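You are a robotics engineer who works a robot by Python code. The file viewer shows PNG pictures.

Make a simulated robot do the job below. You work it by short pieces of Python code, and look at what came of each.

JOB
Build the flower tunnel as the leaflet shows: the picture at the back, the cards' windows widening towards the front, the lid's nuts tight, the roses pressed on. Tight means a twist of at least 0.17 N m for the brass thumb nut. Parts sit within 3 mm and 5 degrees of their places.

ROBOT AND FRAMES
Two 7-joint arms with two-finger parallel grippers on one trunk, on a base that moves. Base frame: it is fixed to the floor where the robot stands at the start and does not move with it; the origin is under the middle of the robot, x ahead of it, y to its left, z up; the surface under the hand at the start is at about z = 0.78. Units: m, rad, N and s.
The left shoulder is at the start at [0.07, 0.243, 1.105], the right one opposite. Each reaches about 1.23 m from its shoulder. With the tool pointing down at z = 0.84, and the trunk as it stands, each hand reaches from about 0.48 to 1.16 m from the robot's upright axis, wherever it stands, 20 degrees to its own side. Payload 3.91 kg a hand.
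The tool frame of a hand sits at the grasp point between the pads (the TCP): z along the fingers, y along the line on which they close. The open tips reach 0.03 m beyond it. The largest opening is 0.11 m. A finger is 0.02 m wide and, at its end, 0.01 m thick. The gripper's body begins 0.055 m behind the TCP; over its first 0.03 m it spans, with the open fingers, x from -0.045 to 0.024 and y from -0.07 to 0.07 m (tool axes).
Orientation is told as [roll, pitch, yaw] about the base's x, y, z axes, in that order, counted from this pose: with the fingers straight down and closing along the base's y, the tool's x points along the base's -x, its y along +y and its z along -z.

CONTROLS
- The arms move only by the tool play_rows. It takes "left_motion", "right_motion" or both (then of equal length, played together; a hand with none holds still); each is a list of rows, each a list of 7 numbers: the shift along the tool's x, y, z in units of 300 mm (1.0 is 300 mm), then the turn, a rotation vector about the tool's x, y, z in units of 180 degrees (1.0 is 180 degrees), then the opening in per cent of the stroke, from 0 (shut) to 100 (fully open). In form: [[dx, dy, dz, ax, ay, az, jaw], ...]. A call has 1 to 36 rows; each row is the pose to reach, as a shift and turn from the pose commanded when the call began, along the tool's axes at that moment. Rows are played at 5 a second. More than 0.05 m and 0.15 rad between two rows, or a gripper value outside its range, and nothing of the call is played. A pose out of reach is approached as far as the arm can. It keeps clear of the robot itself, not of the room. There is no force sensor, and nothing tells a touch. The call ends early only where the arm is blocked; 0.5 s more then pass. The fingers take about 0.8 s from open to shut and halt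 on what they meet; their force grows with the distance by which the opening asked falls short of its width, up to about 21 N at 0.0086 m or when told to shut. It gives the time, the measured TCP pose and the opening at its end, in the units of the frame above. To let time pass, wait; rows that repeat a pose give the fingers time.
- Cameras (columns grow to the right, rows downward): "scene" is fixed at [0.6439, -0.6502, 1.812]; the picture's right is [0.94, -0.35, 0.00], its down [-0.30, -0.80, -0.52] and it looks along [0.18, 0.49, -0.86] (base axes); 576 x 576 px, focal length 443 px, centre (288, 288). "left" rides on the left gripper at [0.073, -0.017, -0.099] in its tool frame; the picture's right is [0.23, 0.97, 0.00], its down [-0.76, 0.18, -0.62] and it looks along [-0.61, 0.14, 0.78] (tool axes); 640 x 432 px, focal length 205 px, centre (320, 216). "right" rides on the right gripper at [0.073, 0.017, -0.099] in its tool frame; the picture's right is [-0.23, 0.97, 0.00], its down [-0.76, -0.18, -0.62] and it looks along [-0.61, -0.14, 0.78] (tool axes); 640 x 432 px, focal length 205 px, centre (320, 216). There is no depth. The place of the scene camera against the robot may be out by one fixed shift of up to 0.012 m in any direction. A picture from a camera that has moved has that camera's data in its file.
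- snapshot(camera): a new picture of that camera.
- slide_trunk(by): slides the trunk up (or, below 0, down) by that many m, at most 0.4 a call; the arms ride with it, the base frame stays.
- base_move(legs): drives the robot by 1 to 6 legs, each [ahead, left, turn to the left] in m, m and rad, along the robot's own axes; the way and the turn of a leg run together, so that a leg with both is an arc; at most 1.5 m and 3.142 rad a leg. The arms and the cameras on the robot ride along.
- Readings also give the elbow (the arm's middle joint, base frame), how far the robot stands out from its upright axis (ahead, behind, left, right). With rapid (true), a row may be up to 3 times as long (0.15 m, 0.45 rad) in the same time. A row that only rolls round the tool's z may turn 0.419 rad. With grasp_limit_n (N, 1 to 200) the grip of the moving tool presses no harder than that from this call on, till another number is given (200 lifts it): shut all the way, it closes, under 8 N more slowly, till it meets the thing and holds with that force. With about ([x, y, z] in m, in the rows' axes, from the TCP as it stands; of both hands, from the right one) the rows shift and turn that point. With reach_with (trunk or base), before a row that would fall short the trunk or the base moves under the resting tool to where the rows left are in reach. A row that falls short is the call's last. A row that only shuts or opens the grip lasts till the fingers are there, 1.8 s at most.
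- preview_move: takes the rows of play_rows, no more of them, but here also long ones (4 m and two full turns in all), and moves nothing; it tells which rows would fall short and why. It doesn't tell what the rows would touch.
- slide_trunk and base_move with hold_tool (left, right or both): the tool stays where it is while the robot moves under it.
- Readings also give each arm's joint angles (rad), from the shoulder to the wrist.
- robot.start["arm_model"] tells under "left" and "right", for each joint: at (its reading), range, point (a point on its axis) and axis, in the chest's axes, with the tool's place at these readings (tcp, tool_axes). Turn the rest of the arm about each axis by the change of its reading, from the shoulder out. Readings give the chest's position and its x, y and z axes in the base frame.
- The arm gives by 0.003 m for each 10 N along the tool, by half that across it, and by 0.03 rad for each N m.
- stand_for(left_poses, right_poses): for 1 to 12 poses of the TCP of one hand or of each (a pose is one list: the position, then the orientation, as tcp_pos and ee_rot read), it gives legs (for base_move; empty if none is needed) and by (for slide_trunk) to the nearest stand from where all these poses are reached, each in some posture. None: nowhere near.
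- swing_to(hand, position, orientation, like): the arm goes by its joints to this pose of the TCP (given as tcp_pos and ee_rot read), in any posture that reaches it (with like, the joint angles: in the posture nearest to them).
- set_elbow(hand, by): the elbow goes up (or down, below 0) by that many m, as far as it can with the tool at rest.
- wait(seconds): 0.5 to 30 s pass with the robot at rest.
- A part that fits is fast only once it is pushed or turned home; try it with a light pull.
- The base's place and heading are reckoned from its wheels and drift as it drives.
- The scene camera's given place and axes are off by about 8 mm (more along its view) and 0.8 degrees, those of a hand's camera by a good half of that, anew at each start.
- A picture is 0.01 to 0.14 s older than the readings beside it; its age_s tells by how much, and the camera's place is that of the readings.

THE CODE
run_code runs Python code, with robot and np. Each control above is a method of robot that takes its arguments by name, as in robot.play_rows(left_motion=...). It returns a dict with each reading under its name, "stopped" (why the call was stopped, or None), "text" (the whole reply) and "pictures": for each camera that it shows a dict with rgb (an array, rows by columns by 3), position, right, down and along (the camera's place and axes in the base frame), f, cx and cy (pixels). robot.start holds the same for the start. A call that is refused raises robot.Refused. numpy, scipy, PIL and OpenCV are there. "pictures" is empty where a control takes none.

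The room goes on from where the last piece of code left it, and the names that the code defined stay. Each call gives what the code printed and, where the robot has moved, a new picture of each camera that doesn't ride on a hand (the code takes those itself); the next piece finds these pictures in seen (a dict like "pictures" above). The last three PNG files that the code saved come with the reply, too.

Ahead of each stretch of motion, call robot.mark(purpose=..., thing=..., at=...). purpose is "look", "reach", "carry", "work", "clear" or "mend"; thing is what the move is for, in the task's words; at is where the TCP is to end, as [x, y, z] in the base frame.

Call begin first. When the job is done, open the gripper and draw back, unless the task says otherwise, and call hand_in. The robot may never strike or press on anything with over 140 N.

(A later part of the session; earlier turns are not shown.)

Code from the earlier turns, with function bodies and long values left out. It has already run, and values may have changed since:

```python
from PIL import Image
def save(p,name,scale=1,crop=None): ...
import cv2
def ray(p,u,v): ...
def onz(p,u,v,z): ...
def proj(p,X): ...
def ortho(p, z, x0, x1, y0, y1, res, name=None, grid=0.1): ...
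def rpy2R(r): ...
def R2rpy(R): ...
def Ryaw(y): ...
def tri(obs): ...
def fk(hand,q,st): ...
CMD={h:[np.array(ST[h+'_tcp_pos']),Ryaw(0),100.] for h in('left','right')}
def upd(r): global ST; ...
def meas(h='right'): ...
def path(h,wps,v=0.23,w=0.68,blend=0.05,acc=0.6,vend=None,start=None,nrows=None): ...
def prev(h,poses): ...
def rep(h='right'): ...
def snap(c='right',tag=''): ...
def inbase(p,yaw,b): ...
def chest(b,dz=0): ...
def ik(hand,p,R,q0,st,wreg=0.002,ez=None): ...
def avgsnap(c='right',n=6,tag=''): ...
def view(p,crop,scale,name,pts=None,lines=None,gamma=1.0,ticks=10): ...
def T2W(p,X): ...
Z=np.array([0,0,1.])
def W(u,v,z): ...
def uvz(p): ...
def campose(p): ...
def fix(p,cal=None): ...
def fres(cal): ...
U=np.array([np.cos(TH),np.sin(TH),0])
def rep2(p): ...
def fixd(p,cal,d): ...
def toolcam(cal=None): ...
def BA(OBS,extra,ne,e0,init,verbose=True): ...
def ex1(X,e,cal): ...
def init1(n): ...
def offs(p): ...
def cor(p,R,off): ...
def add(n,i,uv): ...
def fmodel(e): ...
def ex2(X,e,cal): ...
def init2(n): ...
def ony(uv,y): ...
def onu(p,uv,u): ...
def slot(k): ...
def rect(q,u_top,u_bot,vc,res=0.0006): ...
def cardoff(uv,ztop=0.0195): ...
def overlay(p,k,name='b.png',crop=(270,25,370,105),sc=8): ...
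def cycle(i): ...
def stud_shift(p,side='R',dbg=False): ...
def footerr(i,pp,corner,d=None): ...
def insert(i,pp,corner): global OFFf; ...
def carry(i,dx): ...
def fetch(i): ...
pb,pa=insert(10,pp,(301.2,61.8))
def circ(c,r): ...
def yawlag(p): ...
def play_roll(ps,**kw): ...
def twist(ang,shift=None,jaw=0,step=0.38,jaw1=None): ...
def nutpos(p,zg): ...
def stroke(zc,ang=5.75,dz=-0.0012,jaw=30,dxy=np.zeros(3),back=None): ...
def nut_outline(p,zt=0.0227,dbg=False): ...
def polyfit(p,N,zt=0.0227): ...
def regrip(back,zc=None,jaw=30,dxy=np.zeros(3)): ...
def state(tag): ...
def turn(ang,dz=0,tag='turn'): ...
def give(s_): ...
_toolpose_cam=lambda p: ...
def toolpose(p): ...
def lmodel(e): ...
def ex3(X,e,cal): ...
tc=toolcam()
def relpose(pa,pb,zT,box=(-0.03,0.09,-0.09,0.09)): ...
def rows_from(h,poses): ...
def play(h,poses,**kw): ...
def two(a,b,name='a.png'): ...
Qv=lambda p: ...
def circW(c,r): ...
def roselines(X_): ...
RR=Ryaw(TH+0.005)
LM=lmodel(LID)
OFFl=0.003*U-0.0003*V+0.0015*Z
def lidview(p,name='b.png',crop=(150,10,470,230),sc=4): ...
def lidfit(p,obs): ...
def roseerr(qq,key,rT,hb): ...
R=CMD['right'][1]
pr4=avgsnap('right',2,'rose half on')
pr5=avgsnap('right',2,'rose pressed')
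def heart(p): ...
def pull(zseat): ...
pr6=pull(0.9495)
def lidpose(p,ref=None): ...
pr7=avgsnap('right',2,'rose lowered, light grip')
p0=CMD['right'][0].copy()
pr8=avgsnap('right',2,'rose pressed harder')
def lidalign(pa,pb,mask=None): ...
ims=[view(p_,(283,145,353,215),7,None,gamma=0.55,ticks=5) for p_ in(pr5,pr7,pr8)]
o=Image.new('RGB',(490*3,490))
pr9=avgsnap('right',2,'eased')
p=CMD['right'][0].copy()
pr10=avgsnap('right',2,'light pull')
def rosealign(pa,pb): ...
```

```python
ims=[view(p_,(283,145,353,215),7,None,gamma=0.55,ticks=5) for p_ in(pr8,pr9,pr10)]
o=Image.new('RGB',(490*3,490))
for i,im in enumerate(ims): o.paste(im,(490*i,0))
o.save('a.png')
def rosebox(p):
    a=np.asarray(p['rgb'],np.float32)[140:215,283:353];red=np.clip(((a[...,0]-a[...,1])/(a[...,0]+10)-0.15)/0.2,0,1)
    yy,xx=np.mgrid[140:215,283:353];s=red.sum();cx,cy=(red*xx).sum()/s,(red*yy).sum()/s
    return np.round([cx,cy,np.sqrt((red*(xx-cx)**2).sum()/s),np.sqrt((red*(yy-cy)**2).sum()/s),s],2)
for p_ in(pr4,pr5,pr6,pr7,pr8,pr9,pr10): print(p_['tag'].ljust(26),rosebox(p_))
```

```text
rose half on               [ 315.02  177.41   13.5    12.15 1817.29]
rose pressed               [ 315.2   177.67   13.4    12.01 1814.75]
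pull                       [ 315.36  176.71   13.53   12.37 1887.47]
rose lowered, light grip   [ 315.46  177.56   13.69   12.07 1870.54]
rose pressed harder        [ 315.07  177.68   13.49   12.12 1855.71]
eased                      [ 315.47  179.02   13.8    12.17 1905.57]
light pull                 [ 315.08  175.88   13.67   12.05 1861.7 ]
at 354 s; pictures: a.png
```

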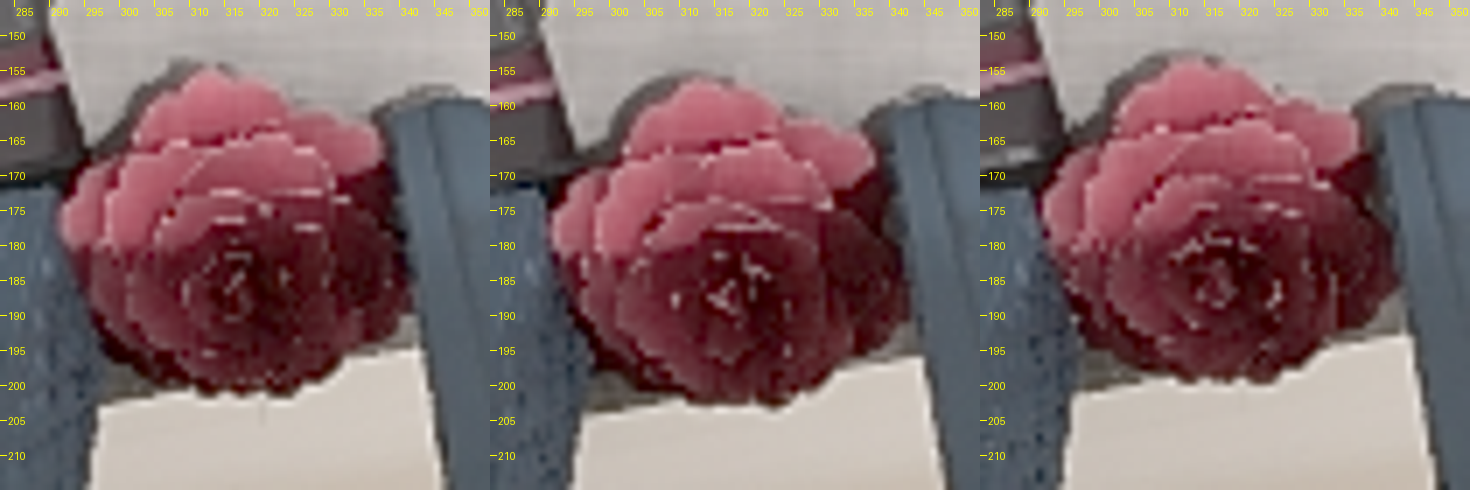

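```python
robot.mark(purpose='work',thing='press the first rose home',at=[float(x) for x in np.r_[meas()[0][:2],0.949]])
p=CMD['right'][0].copy()
r=play('right',[(np.r_[p[:2],z],R,0) for z in(0.9495,0.9485,0.946,0.943,0.9405)],grasp_limit_n=200);rep()
pr11=avgsnap('right',2,'final press');print(rosebox(pr11),lidalign(pr5,pr11))
robot.mark(purpose='clear',thing='first rose',at=[float(x) for x in np.r_[p[:2],1.0]])
ps=[(np.r_[p[:2],0.9445],R,0),(np.r_[p[:2],0.9475],R,0),(np.r_[p[:2],0.9475],R,39)]
r=play('right',ps);rep()
pr12=avgsnap('right',2,'released');print(rosebox(pr12),lidalign(pr5,pr12))
c0=CMD['right'][0];g=W(0.6807,-0.9131,0.87);p=g-0.003*U-0.001*Z
robot.mark(purpose='reach',thing='second rose',at=[float(x) for x in W(0.6807,-0.9131,0.815)])
ps=path('right',[(np.r_[c0[:2],1.005],None,41),(np.r_[p[:2],0.985],R,45),(p+0.03*Z,R,45,0.16),(p,R,45,0.07)],blend=[0.02,0.06,0])
t_=prev('right',ps+[(np.r_[p[:2],0.84],R,45),(np.r_[p[:2],0.813],R,45)]);print(len(ps),t_);assert 'every row' in t_
r=play('right',ps);rep()
pr=avgsnap('right',4,'above rose3');view(pr,(275,110,365,200),8,'b.png',gamma=0.8);two(pr11,pr12)
```

```text
t 354.7 right [ 1.1704 -0.3261  0.9501] [-0.007, -0.011, 0.383] gap 0.0327 err mm [4.7 3.6 9.6] mrad [-5.4 -9.8  2.7] q [1.318, 1.203, -1.391, 1.658, 1.464, -1.511, 0.339] elb [0.7684, -0.6306, 1.1715]
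[ 314.89  175.86   13.42   12.1  1826.65] (0.971, 1.09)
t 355.8 right [ 1.1678 -0.3279  0.9479] [-0.002, 0.001, 0.385] gap 0.0429 err mm [2.1 1.8 0.4] mrad [-5.2  3.2  4.8] q [1.333, 1.204, -1.415, 1.66, 1.478, -1.508, 0.337] elb [0.7658, -0.63, 1.1763]
[ 314.14  179.44   13.83   11.89 1899.42] (0.971, -1.36)
15 every row is in reach
t 359.1 right [ 0.9713 -0.6009  0.8716] [0.0, -0.001, 0.385] gap 0.0496 err mm [6.1 0.3 2.6] mrad [-2.6  2.1  4.8] q [1.189, 1.724, -1.545, 1.843, 1.531, -1.213, 0.014] elb [0.5206, -0.7495, 1.2391]
at 359 s; pictures: scene, b.png, a.png
```

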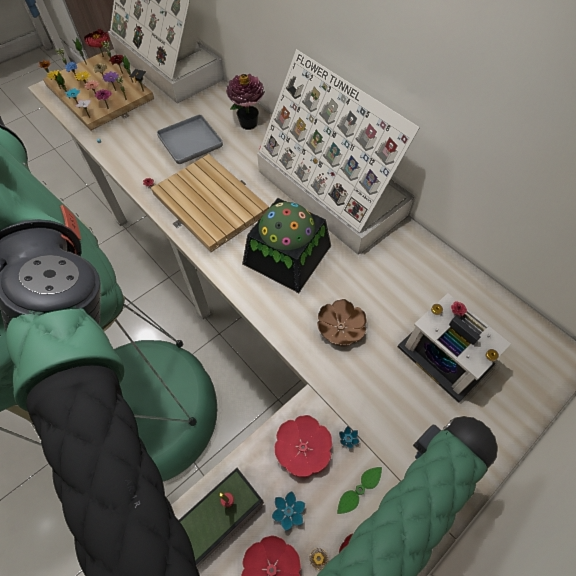

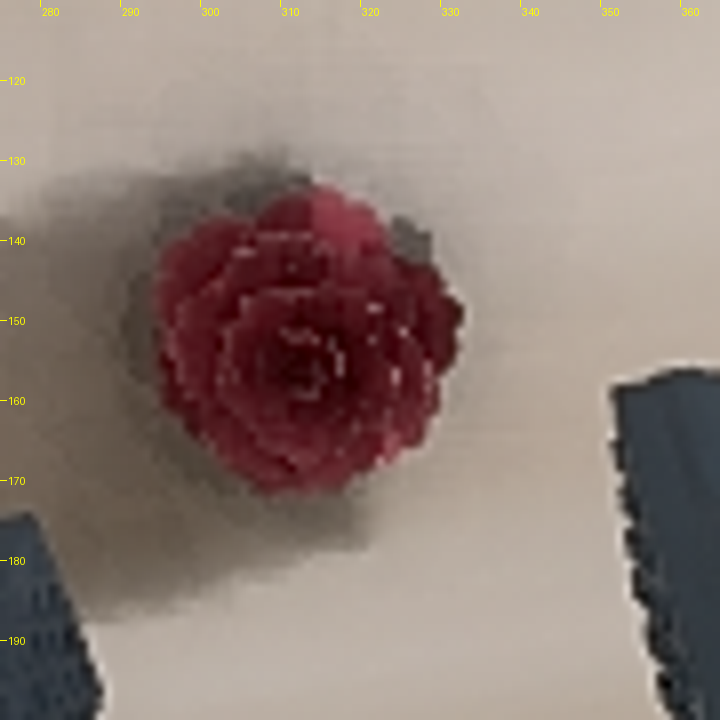

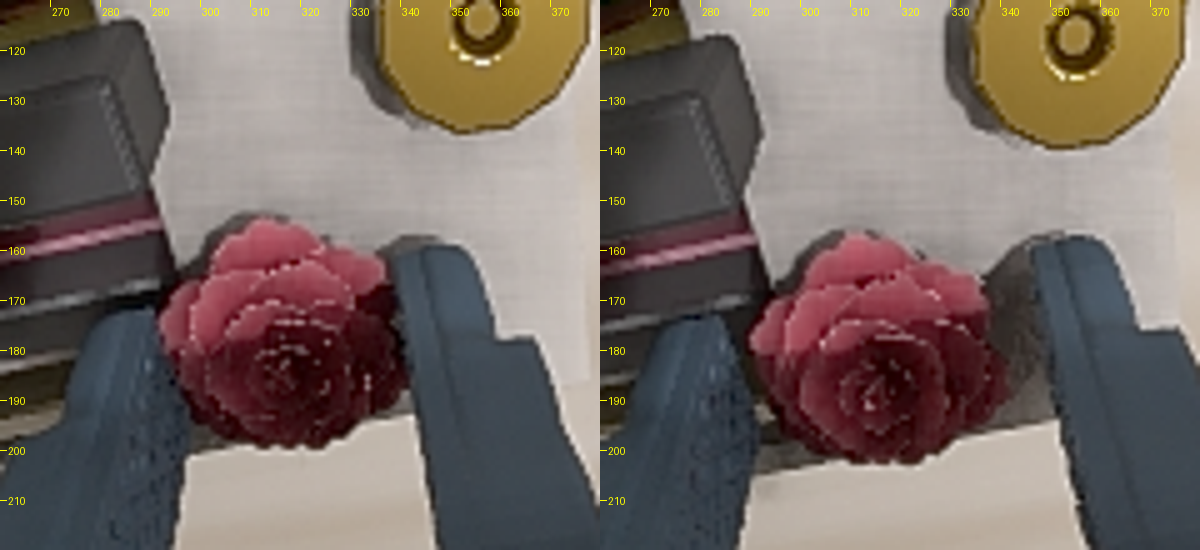

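```python
def grab_rose(pr,uv,zc=0.8148):
    q=fix(pr);h=onz(q,*uv,0.799);d=h-q['tcp'];d[2]=0;print('rose at',uvz(h).round(4),'offset',(uvz(d)*1e3).round(1))
    assert np.linalg.norm(d)<0.02
    c0=CMD['right'][0];R=CMD['right'][1];p=c0+d;p[2]=zc
    ps=path('right',[(p+0.025*Z,R,43,0.1),(p,R,41,0.05)],blend=0.008)+[(p,R,0)]
    r=play('right',ps);rep()
    pg=avgsnap('right',4,'rose gripped');rep2(pg);print(rosebox(pg));return pg
def showrose(pg,uv,name='a.png'):
    zg=toolpose(pg)[0][2];rT=onz(tc,*uv,zg-0.7985)
    view(dict(tc,rgb=pg['rgb']),(280,145,355,215),9,name,gamma=0.55,ticks=5,lines=[circ(np.r_[rT[:2],zg-0.792],0.017),circ(np.r_[rT[:2],zg-0.799],0.009),circ(rT,0.0005)]);print('heart in tool',rT.round(4));return rT,zg-0.781
pg=grab_rose(pr,(312.5,156));showrose(pg,(318,186))
```

```text
rose at [ 0.6828 -0.92    0.799 ] offset [-0.5 -4.8  0. ]
t 361.5 right [ 0.9729 -0.6064  0.8185] [0.0, -0.001, 0.385] gap 0.0354 err mm [ 6.4 -0.6  3.7] mrad [-2.6  2.1  4.8] q [1.131, 1.684, -1.587, 1.794, 1.513, -1.115, 0.009] elb [0.5417, -0.7443, 1.2307]
cam-derived tcp uvz [ 0.6825 -0.9206  0.8183] cmd [ 0.6772 -0.9179  0.8148] read [ 0.683  -0.9208  0.8185] rot vs RC (u,v,z) mrad [    1.3     0.1 -1561.3] read [    0.8    -0.8 -1561. ]
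[ 316.29  180.68   12.88   11.73 1855.25]
heart in tool [-0.0002  0.0004  0.0198]
at 362 s; pictures: scene, a.png
```

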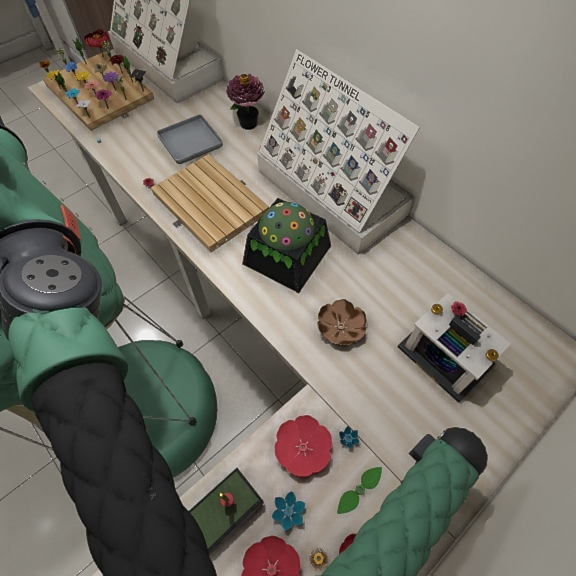

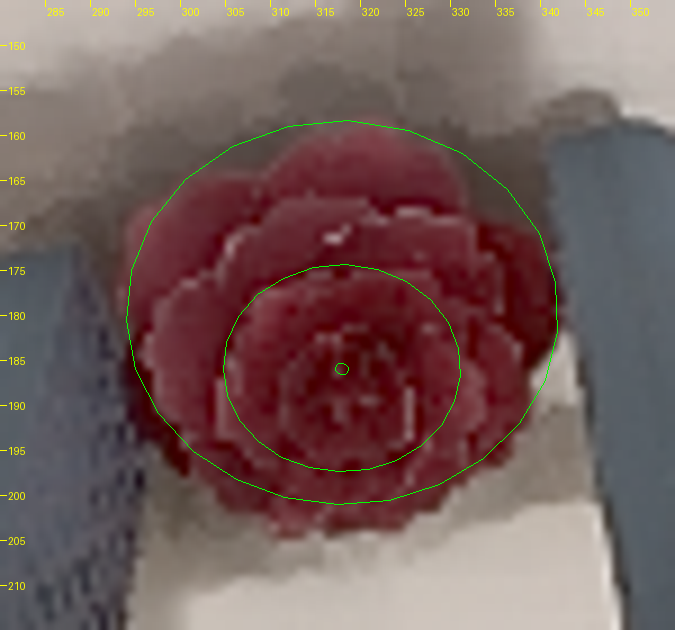

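```python
import inspect
print({k:np.round(uvz(v),4) for k,v in LM.items()})
print(CMD['right'][0], uvz(CMD['right'][0]), CMD['right'][2])
print(OFFl)
```

```text
{'cBR': array([ 0.9893, -0.8619,  0.9123]), 'sBR': array([ 0.989 , -0.8041,  0.9123]), 'pBR': array([ 0.9663, -0.8182,  0.9197]), 'cFR': array([ 0.8703, -0.8626,  0.9123]), 'sFR': array([ 0.87  , -0.8048,  0.9123]), 'pFR': array([ 0.8928, -0.8186,  0.9197]), 'cBL': array([ 0.9884, -0.6905,  0.9123]), 'sBL': array([ 0.9887, -0.7483,  0.9123]), 'pBL': array([ 0.9659, -0.7345,  0.9197]), 'cFL': array([ 0.8693, -0.6911,  0.9123]), 'sFL': array([ 0.8697, -0.749 ,  0.9123]), 'pFL': array([ 0.8923, -0.7349,  0.9197])}
[ 0.96647039 -0.60579676  0.8148    ] [ 0.67719578 -0.91785653  0.8148    ] 0
[0.0029012  0.00082038 0.0015    ]
at 362 s; pictures: none, as the robot has not moved
```

```python
rT,hb=showrose(pg,(318,188.3))
g=LM['pBR']+(hb+0.005)*Z-RR@np.r_[rT[:2],0]
c0=CMD['right'][0]
tgt=g-OFFl
print(uvz(g),uvz(tgt),hb)
up=c0.copy();up[2]=1.01
ov=tgt.copy();ov[2]=1.01
ps=path('right',[(up,RR,0),(ov,RR,0),(tgt,RR,0,0.1)],blend=[0.05,0.03])
print(len(ps),prev('right',ps))
for p in ps: print(uvz(p[0]).round(3))
s=robot.snapshot(camera='scene')['pictures']['scene']
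from PIL import Image
Image.fromarray(s['rgb']).resize((1152,1152),Image.LANCZOS).save('scene.png')
Image.fromarray(np.asarray(pg['rgb']).astype(np.uint8)).resize((1280,864),Image.LANCZOS).save('b.png')
```

```text
heart in tool [-0.002  -0.0001  0.0198]
[ 0.96436328 -0.81813941  0.96197618] [ 0.96136328 -0.81783941  0.96047618] 0.037256835711375724
15 every row is in reach
[ 0.677 -0.918  0.835]
[ 0.677 -0.918  0.876]
[ 0.677 -0.918  0.921]
[ 0.677 -0.918  0.967]
[ 0.69  -0.913  0.999]
[ 0.723 -0.902  1.01 ]
[ 0.766 -0.887  1.01 ]
[ 0.809 -0.872  1.01 ]
[ 0.852 -0.856  1.01 ]
[ 0.895 -0.841  1.01 ]
[ 0.934 -0.827  1.01 ]
[ 0.954 -0.821  1.003]
[ 0.96  -0.818  0.99 ]
[ 0.961 -0.818  0.972]
[ 0.961 -0.818  0.96 ]
at 362 s; pictures: scene, a.png, scene.png, b.png
```

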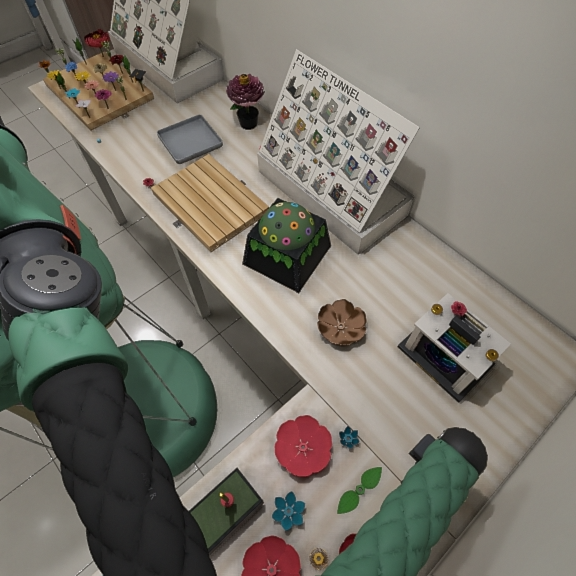

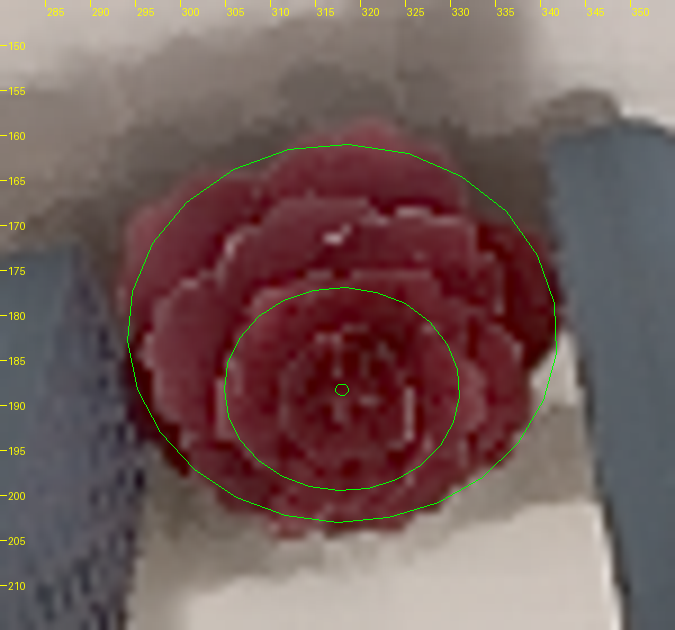

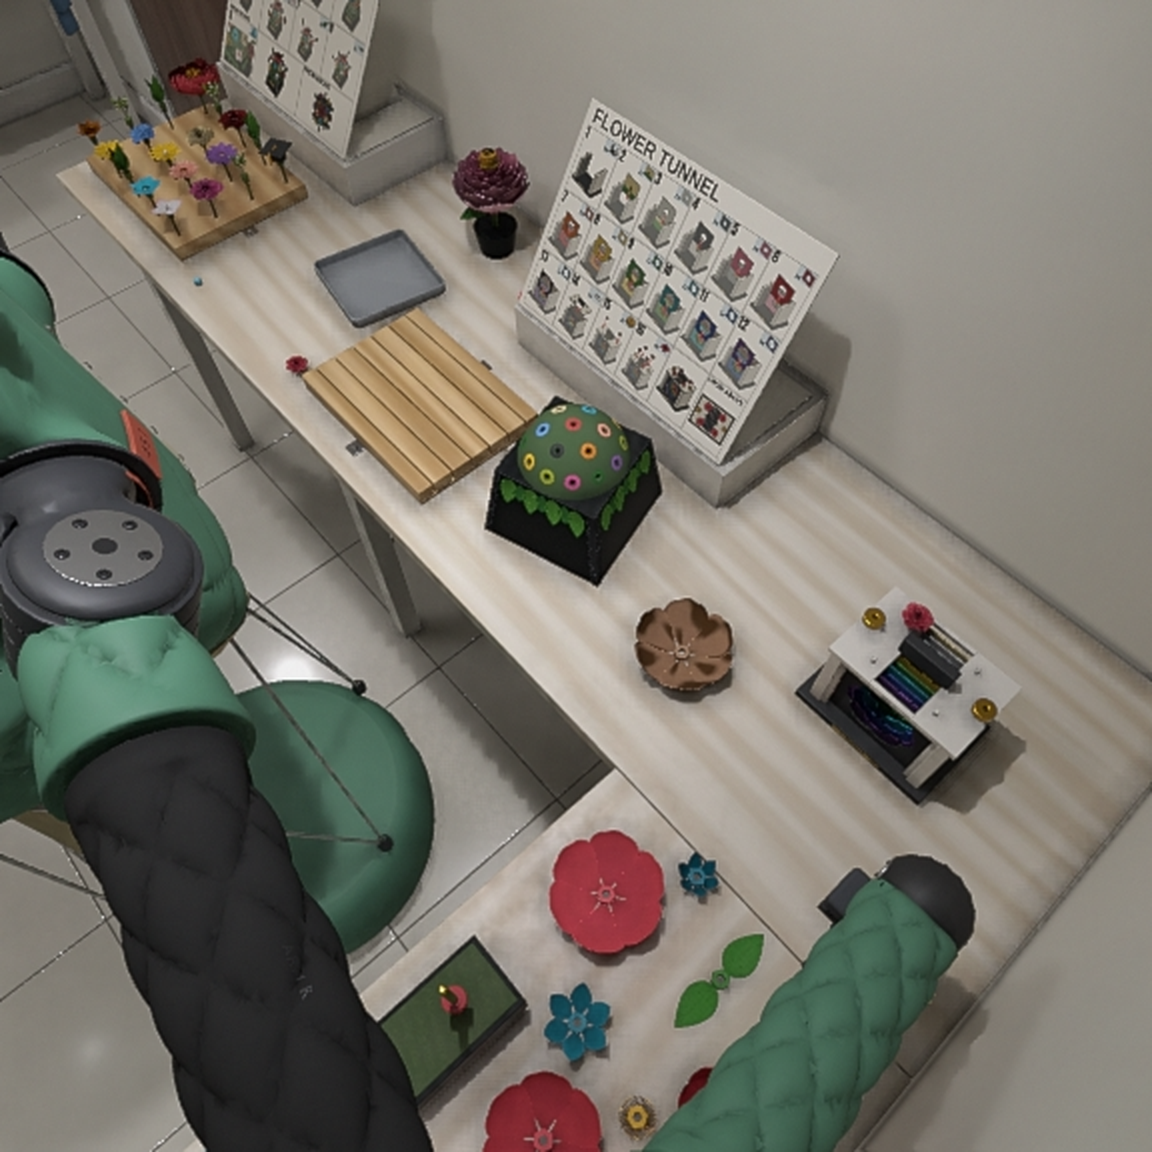

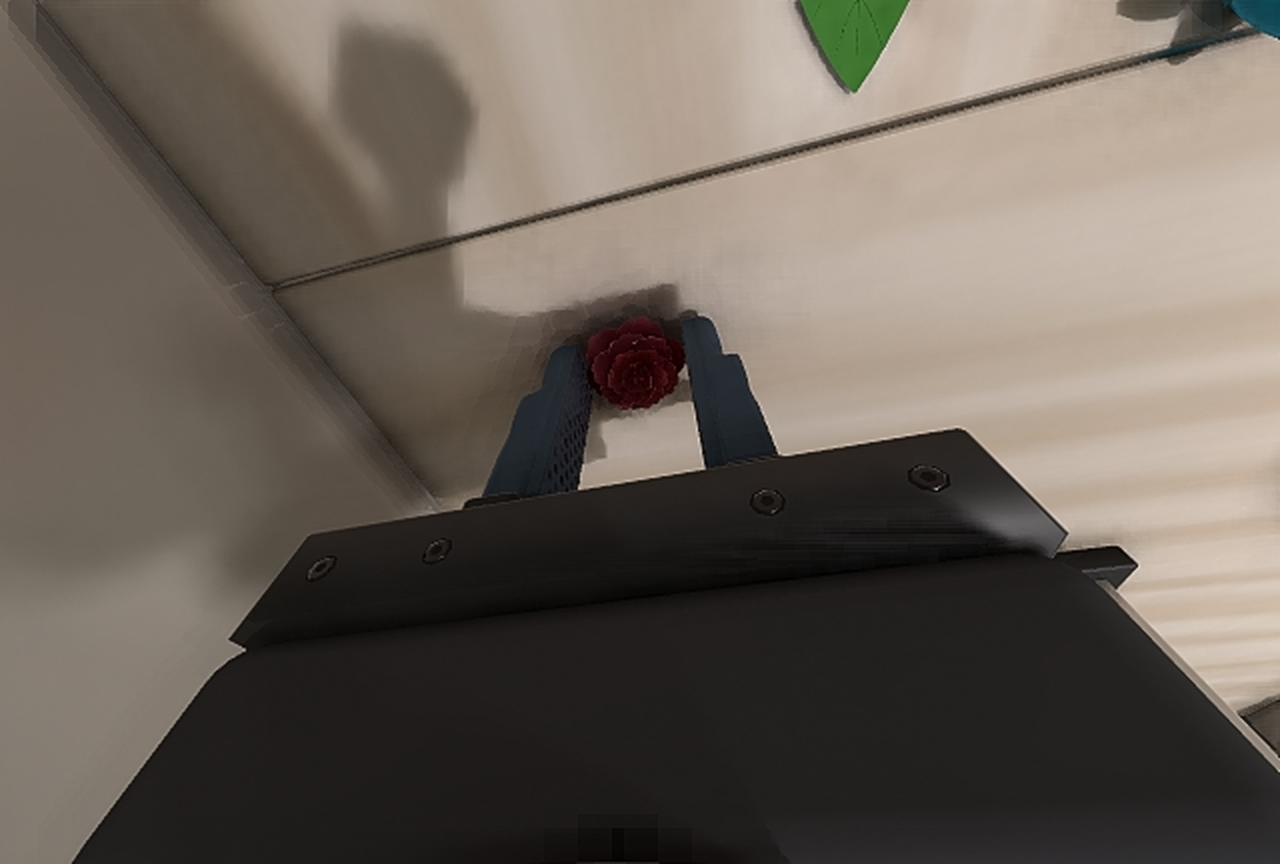

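```python
tgt=g-OFFl-0.001*U
up=c0.copy();up[2]=1.005
ov=tgt.copy();ov[2]=1.005
ps=path('right',[(up,RR,0),(ov,RR,0),(tgt,RR,0,0.1)],blend=[0.11,0.03])
robot.mark(purpose='carry',thing='rose',at=[float(x) for x in g])
r=play('right',ps);rep()
p=avgsnap('right',4,'rose2 over peg');rep2(p);print(rosebox(p))
lidview(p)
showrose(p,(318,188.3))
q=fix(p)
print({k:proj(q,LM[k]).round(1) for k in LM})
```

```text
t 365.0 right [ 1.1968 -0.4058  0.963 ] [0.0, 0.003, 0.383] gap 0.0354 err mm [3.5 3.2 2.5] mrad [-1.1  2.8  2.8] q [1.332, 1.239, -1.381, 1.538, 1.494, -1.532, 0.178] elb [0.7516, -0.6409, 1.18]
cam-derived tcp uvz [ 0.9649 -0.8165  0.9626] cmd [ 0.9604 -0.8178  0.9605] read [ 0.9648 -0.8162  0.963 ] rot vs RC (u,v,z) mrad [   -2.2     3.6 -1562.7] read [   -2.4     2.3 -1563. ]
[ 317.55  178.57   13.08   14.38 1821.08]
heart in tool [-0.0867 -0.0212  0.1641]
{'cBR': array([274.9, 201.4]), 'sBR': array([338. , 188.9]), 'pBR': array([316. , 172.8]), 'cFR': array([197.3,  27.2]), 'sFR': array([298.3,  -7.2]), 'pFR': array([285. ,  55.8]), 'cBL': array([480.4, 160.9]), 'sBL': array([404.6, 175.8]), 'pBL': array([428.8, 149. ]), 'cFL': array([549.7, -92.8]), 'sFL': array([411.6, -45.8]), 'pFL': array([443.3,   8.5])}
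at 365 s; pictures: scene, b.png, a.png
```

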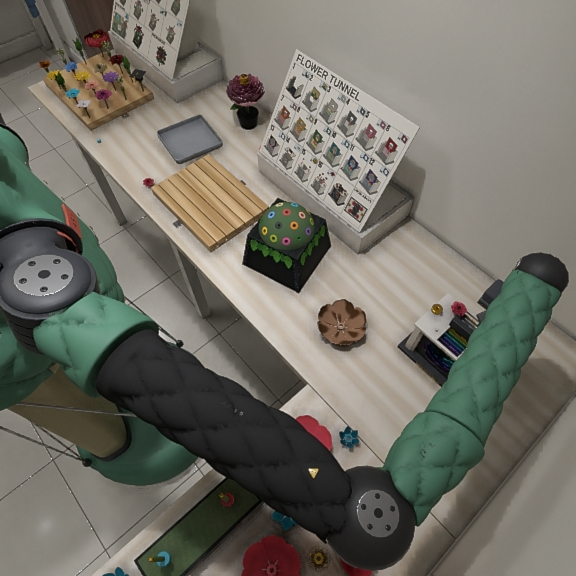

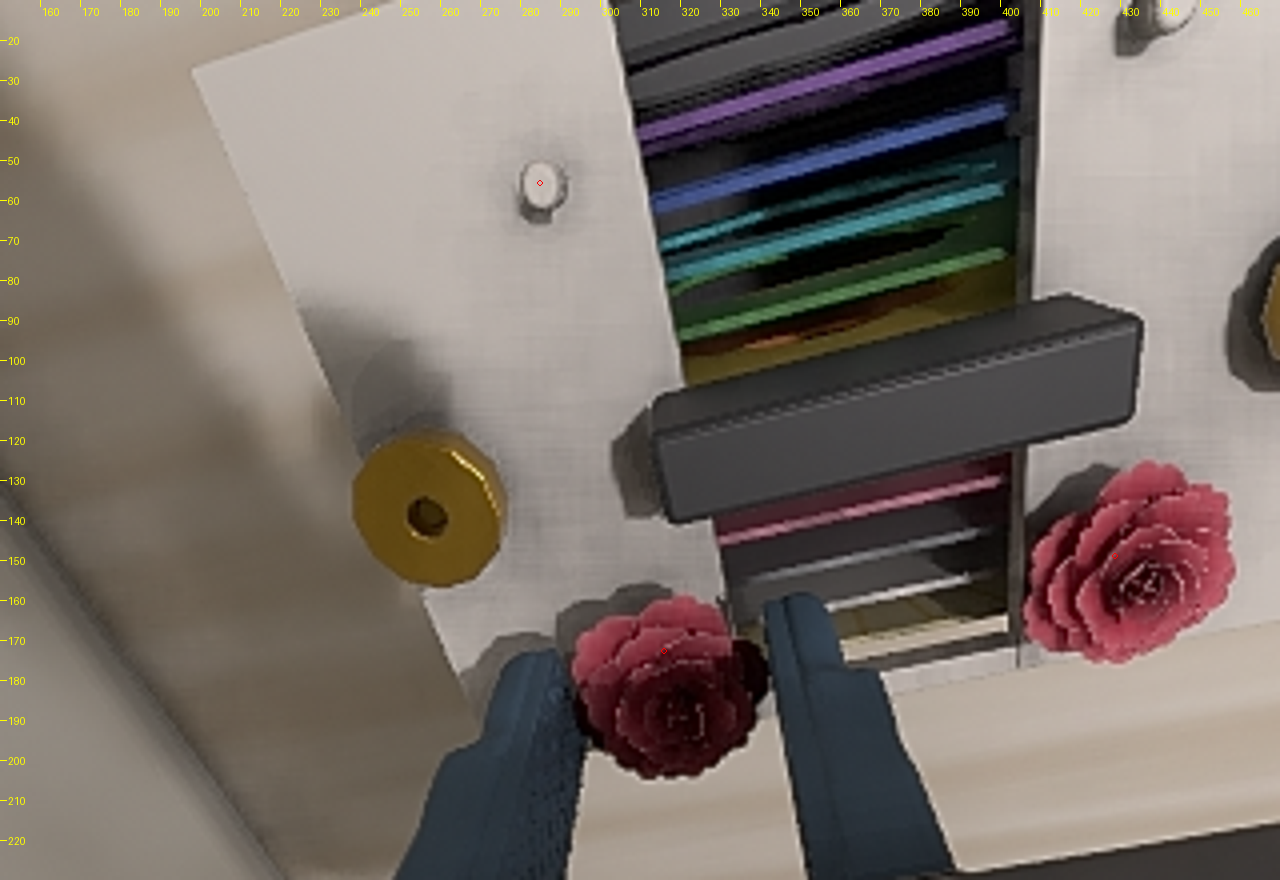

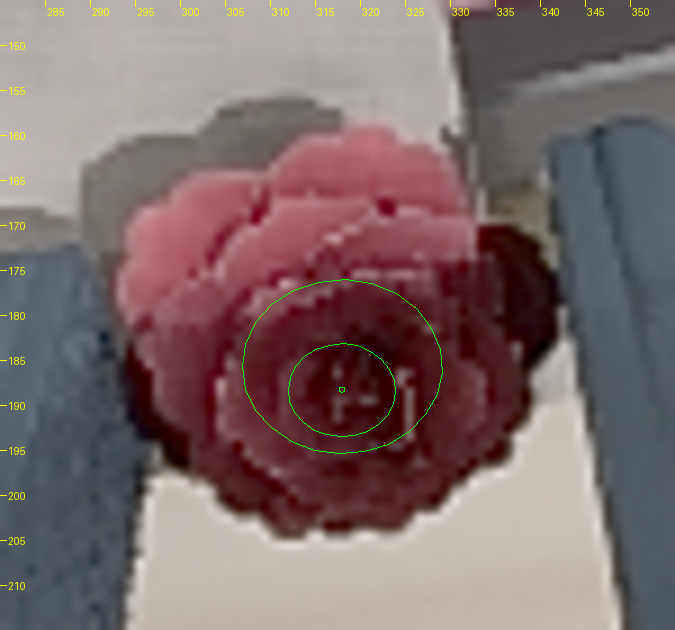

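```python
qq=lidfit(p,{'pFR':(285.2,56.4),'cFR':(197.8,27.6),'sBL':(404.6,176.3)})
e_=roseerr(qq,'pBR',rT,hb);print(rT,hb)
e2=roseerr(fix(p),'pBR',rT,hb)
# seated rose 1 heart
print(uvz(onz(qq,436.0,157.5,0.9123+0.0175)), uvz(LM['pBL']))
```

```text
fit res px [ 0.1  0.  -0.1  0.   0.  -0.1] shift [-0.3  0.  -0. ] [-0.1  0.   1.2]
peg minus rose foot mm [-0.1 -1.7 -5.6]
[-0.00197436 -0.00006401  0.01975684] 0.037256835711375724
peg minus rose foot mm [-0.4 -1.7 -5.6]
[ 0.96794403 -0.73352197  0.9298    ] [ 0.96588259 -0.7344839   0.91971934]
at 365 s; pictures: none, as the robot has not moved
```

```python
b=LM['pBL'].copy();b[2]=0.9123
def circW(c,r): 
    t=np.linspace(0,2*np.pi,33);return [c+r*np.array([np.cos(a),np.sin(a),0]) for a in t]
view(qq,(400,118,470,183),10,'a.png',gamma=0.8,ticks=5,lines=[circW(b+0.011*Z,0.017),circW(b+0.018*Z,0.009),circW(b+0.0175*Z,0.0005)])
```

```text
at 365 s; pictures: a.png
```

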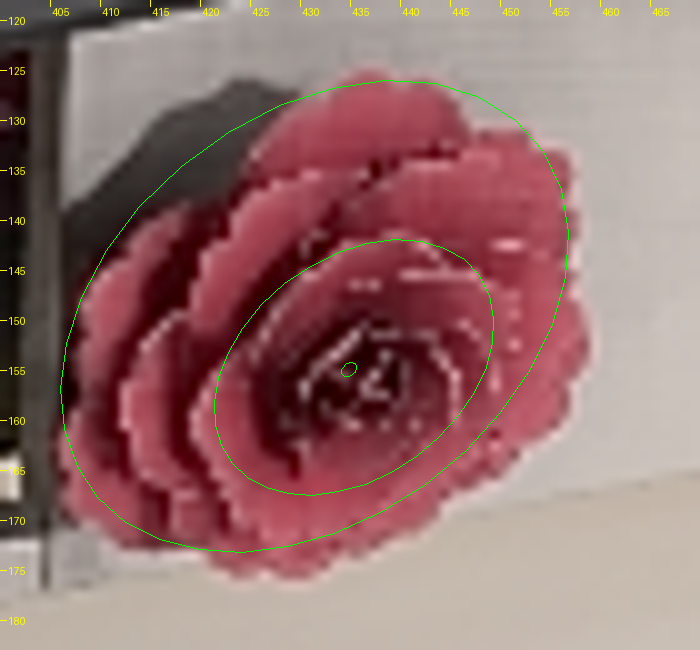

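```python
rT[0]=-0.0015
e_=roseerr(qq,'pBR',rT,hb);e_[2]=0
c=CMD['right'][0]+0.9*e_;a=c.copy();a[2]-=0.002;c[2]=0.9505
robot.mark(purpose='carry',thing='rose',at=[float(x) for x in c+OFFl])
r=play('right',path('right',[(a,RR,0,0.02),(c,RR,0,0.015)],blend=0.001));rep()
p2=avgsnap('right',4,'rose2 half on');rep2(p2);print(rosebox(p2),lidalign(p,p2))
lidview(p2)
view(dict(tc,rgb=p2['rgb']),(280,145,355,215),9,'a.png',gamma=0.55,ticks=5,lines=[circ(np.r_[rT[:2],hb-0.011],0.017),circ(np.r_[rT[:2],hb-0.018],0.009),circ(rT,0.0005)])
```

```text
peg minus rose foot mm [ 0.4 -1.7 -5.6]
t 366.2 right [ 1.1996 -0.4069  0.9511] [0.0, 0.003, 0.383] gap 0.0354 err mm [5.4 3.3 0.6] mrad [-1.1  2.8  2.8] q [1.318, 1.236, -1.382, 1.531, 1.491, -1.517, 0.175] elb [0.7528, -0.6411, 1.1726]
cam-derived tcp uvz [ 0.9666 -0.8182  0.9512] cmd [ 0.9607 -0.8193  0.9505] read [ 0.967  -0.8182  0.9511] rot vs RC (u,v,z) mrad [   -1.8     3.5 -1562.8] read [   -2.4     2.3 -1563. ]
[ 318.23  178.03   13.88   14.68 1893.23] (0.915, -9.97)
at 366 s; pictures: scene, b.png, a.png
```

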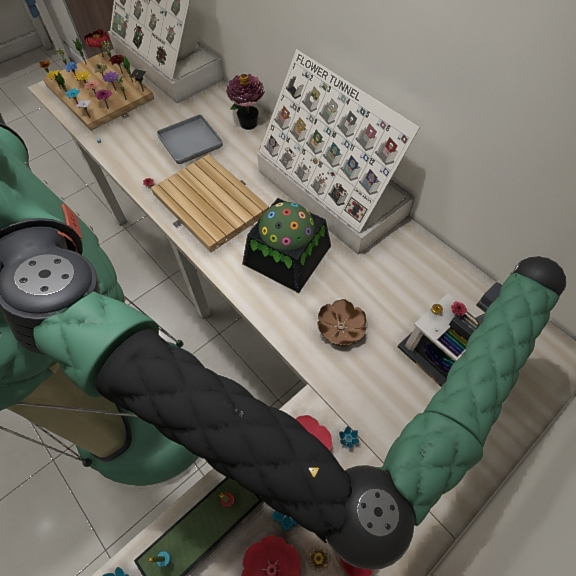

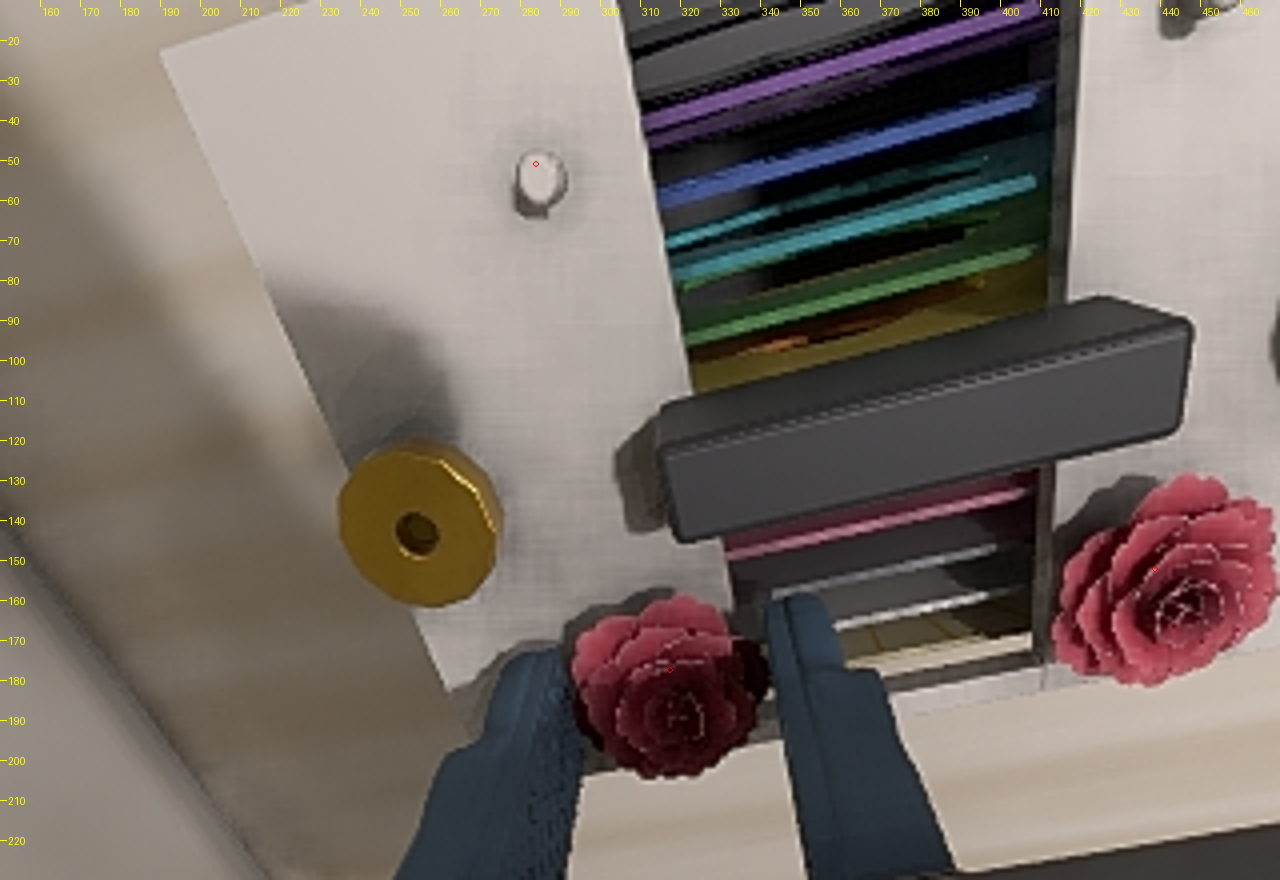

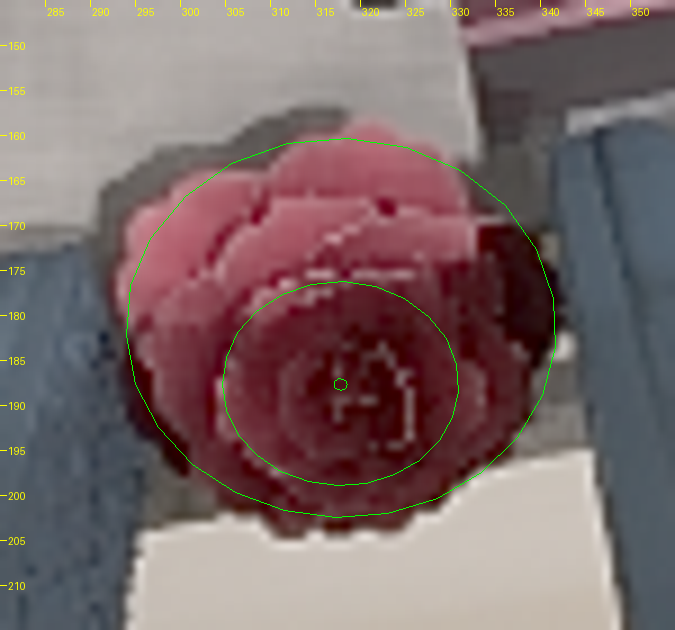

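```python
qq=lidfit(p2,{'pFR':(285.2,54.0),'cFR':(189.8,22.8),'sBL':(410.5,183)})
e_=roseerr(qq,'pBR',rT,hb)
print(proj(qq,LM['sBR']),proj(qq,LM['sBL']))
```

```text
fit res px [-0.1  0.6 -0.2 -0.2  0.3 -0.5] shift [-1.5  0.4  0.2] [-0.4  0.4  6.1]
peg minus rose foot mm [-0.1 -0.4  5.6]
[340.33020139 195.64836604] [410.82407945 182.48564604]
at 366 s; pictures: none, as the robot has not moved
```

```python
c=CMD['right'][0].copy()-0.0007*U;c[2]=0.9395
robot.mark(purpose='work',thing='rose',at=[float(c[0]+OFFl[0]),float(c[1]+OFFl[1]),0.9495])
r=play('right',path('right',[(c,RR,0,0.02)])+[(c,RR,0)]);rep()
p3=avgsnap('right',4,'rose2 pressed');rep2(p3);print(rosebox(p3),lidalign(p2,p3))
lidview(p3)
view(dict(tc,rgb=p3['rgb']),(280,145,355,215),9,'a.png',gamma=0.55,ticks=5,lines=[circ(np.r_[rT[:2],hb-0.011],0.017),circ(np.r_[rT[:2],hb-0.018],0.009),circ(rT,0.0005)])
```

```text
t 367.0 right [ 1.1988 -0.406   0.9487] [0.0, -0.002, 0.384] gap 0.0354 err mm [5.3 4.5 9.2] mrad [ 0.7 -1.9  3.8] q [1.339, 1.236, -1.415, 1.527, 1.499, -1.496, 0.173] elb [0.7516, -0.6424, 1.1767]
cam-derived tcp uvz [ 0.9654 -0.8176  0.9493] cmd [ 0.96   -0.8193  0.9395] read [ 0.9666 -0.8171  0.9487] rot vs RC (u,v,z) mrad [    2.8    -2.7 -1562.4] read [    1.6    -1.6 -1562. ]
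[ 318.07  178.36   13.76   14.41 1882.25] (0.97, -2.08)
at 367 s; pictures: scene, b.png, a.png
```

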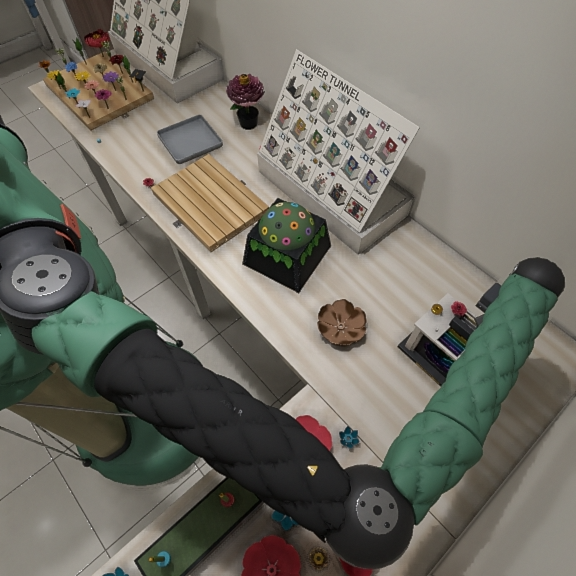

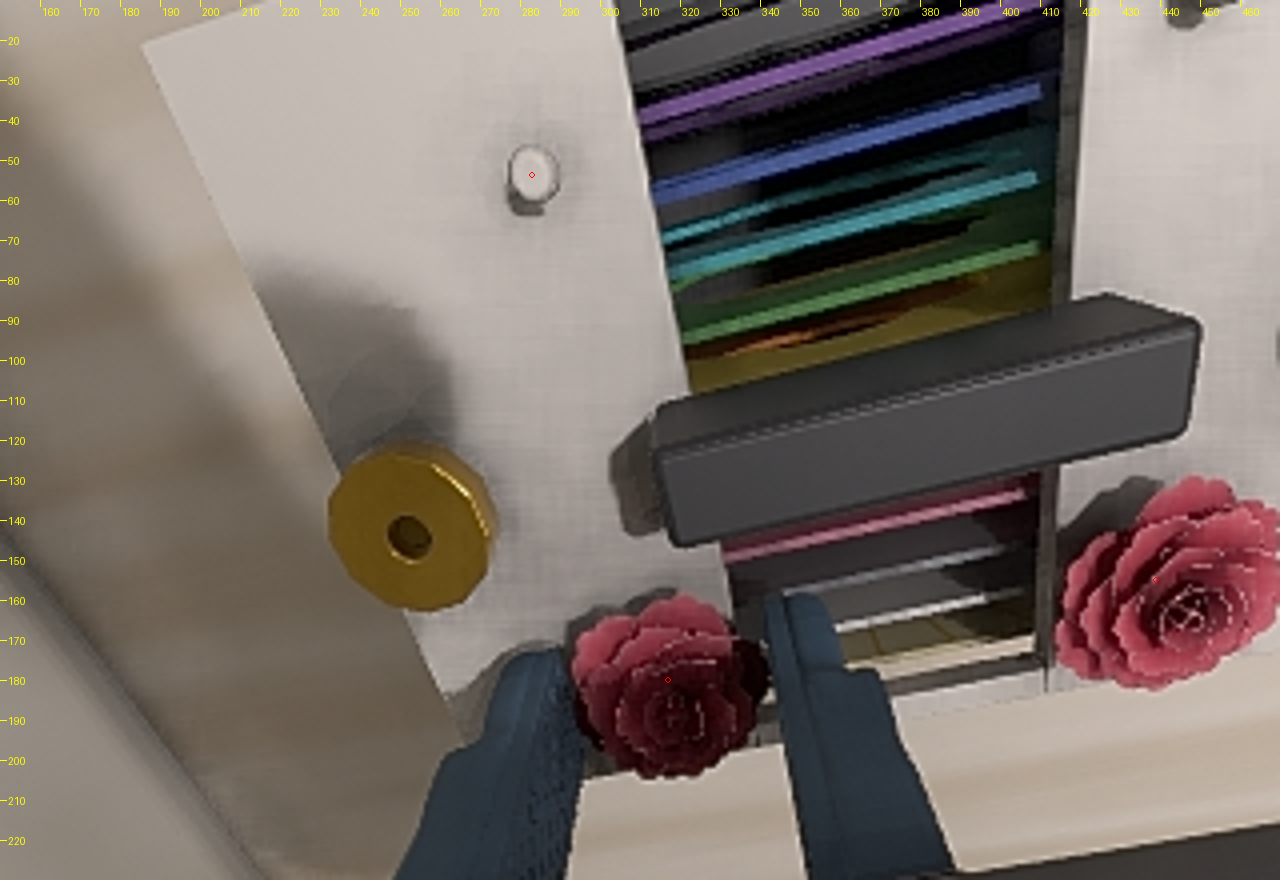

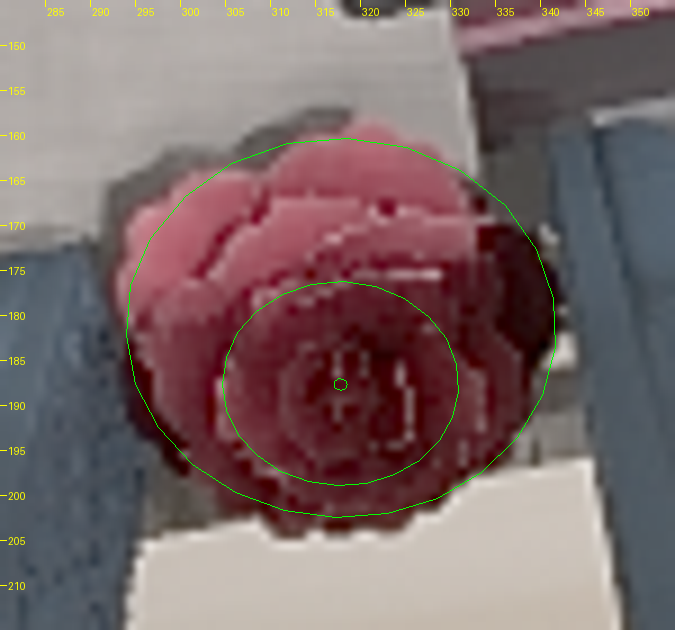

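```python
def atz(c,z): c=c.copy();c[2]=z;return c
c=CMD['right'][0].copy()
robot.mark(purpose='work',thing='rose',at=[float(c[0]+OFFl[0]),float(c[1]+OFFl[1]),0.953])
r=play('right',[(atz(c,0.9435),RR,0),(atz(c,0.9470),RR,0)]);rep()
pa=avgsnap('right',4,'rose2 eased');print(rosebox(pa),lidalign(p3,pa))
r=play('right',[(atz(c,0.9470),RR,0)]*2+[(atz(c,z),RR,0) for z in (0.9485,0.9505,0.9525,0.954)],grasp_limit_n=1);rep()
pb=avgsnap('right',4,'rose2 pulled');print(rosebox(pb),lidalign(pa,pb))
ov=[circ(np.r_[rT[:2],hb-0.011],0.017),circ(np.r_[rT[:2],hb-0.018],0.009),circ(rT,0.0005)]
view(dict(tc,rgb=pa['rgb']),(280,145,355,215),9,'a.png',gamma=0.55,ticks=5,lines=ov)
view(dict(tc,rgb=pb['rgb']),(280,145,355,215),9,'b.png',gamma=0.55,ticks=5,lines=ov)
```

```text
t 367.6 right [ 1.1991 -0.4062  0.9486] [0.005, 0.0, 0.384] gap 0.0354 err mm [5.6 4.3 1.6] mrad [4.6 1.9 3.8] q [1.34, 1.237, -1.414, 1.529, 1.503, -1.503, 0.173] elb [0.7511, -0.6429, 1.177]
[ 318.22  178.24   13.84   14.62 1897.23] (0.989, -0.03)
t 369.1 right [ 1.1981 -0.409   0.9541] [-0.002, 0.005, 0.386] gap 0.0365 err mm [4.6 1.5 0.1] mrad [-3.7  3.9  5.8] q [1.344, 1.239, -1.41, 1.532, 1.497, -1.515, 0.175] elb [0.7486, -0.6421, 1.1793]
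Traceback (most recent call last):
  File "code109", line 7, in <module>
    pb=avgsnap('right',4,'rose2 pulled');print(rosebox(pb),lidalign(pa,pb))
                                                           ~~~~~~~~^^^^^^^
  File "code95", line 13, in lidalign
    cc,Wm=cv2.findTransformECC(ims[0],ims[1],np.eye(2,3,dtype=np.float32),cv2.MOTION_AFFINE,(3,300,1e-7),m,1)
          ~~~~~~~~~~~~~~~~~~~~^^^^^^^^^^^^^^^^^^^^^^^^^^^^^^^^^^^^^^^^^^^^^^^^^^^^^^^^^^^^^^^^^^^^^^^^^^^^^^^
cv2.error: OpenCV(4.12.0) /io/opencv/modules/video/src/ecc.cpp:589: error: (-7:Iterations do not converge) The algorithm stopped before its convergence. The correlation is going to be minimized. Images may be uncorrelated or non-overlapped in function 'findTransformECC'
at 369 s; pictures: scene
```

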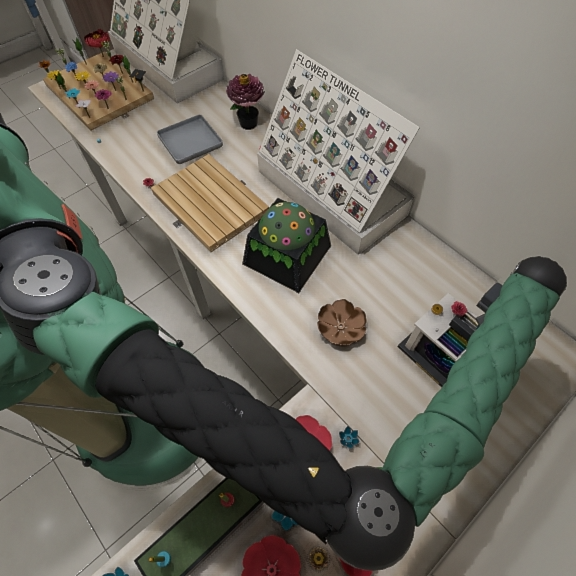

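```python
print(rosebox(pb));rep2(pb)
ov=[circ(np.r_[rT[:2],hb-0.011],0.017),circ(np.r_[rT[:2],hb-0.018],0.009),circ(rT,0.0005)]
view(dict(tc,rgb=pa['rgb']),(280,145,355,215),9,'a.png',gamma=0.55,ticks=5,lines=ov)
view(dict(tc,rgb=pb['rgb']),(280,145,355,215),9,'b.png',gamma=0.55,ticks=5,lines=ov)
lidview(pb,'c.png')
```

```text
[ 319.1   178.16   13.56   14.   1783.66]
cam-derived tcp uvz [ 0.9646 -0.8192  0.9541] cmd [ 0.96   -0.8193  0.954 ] read [ 0.9648 -0.8196  0.9541] rot vs RC (u,v,z) mrad [   -5.4     2.1 -1560.9] read [   -5.5     2.3 -1560. ]
at 369 s; pictures: a.png, b.png, c.png
```

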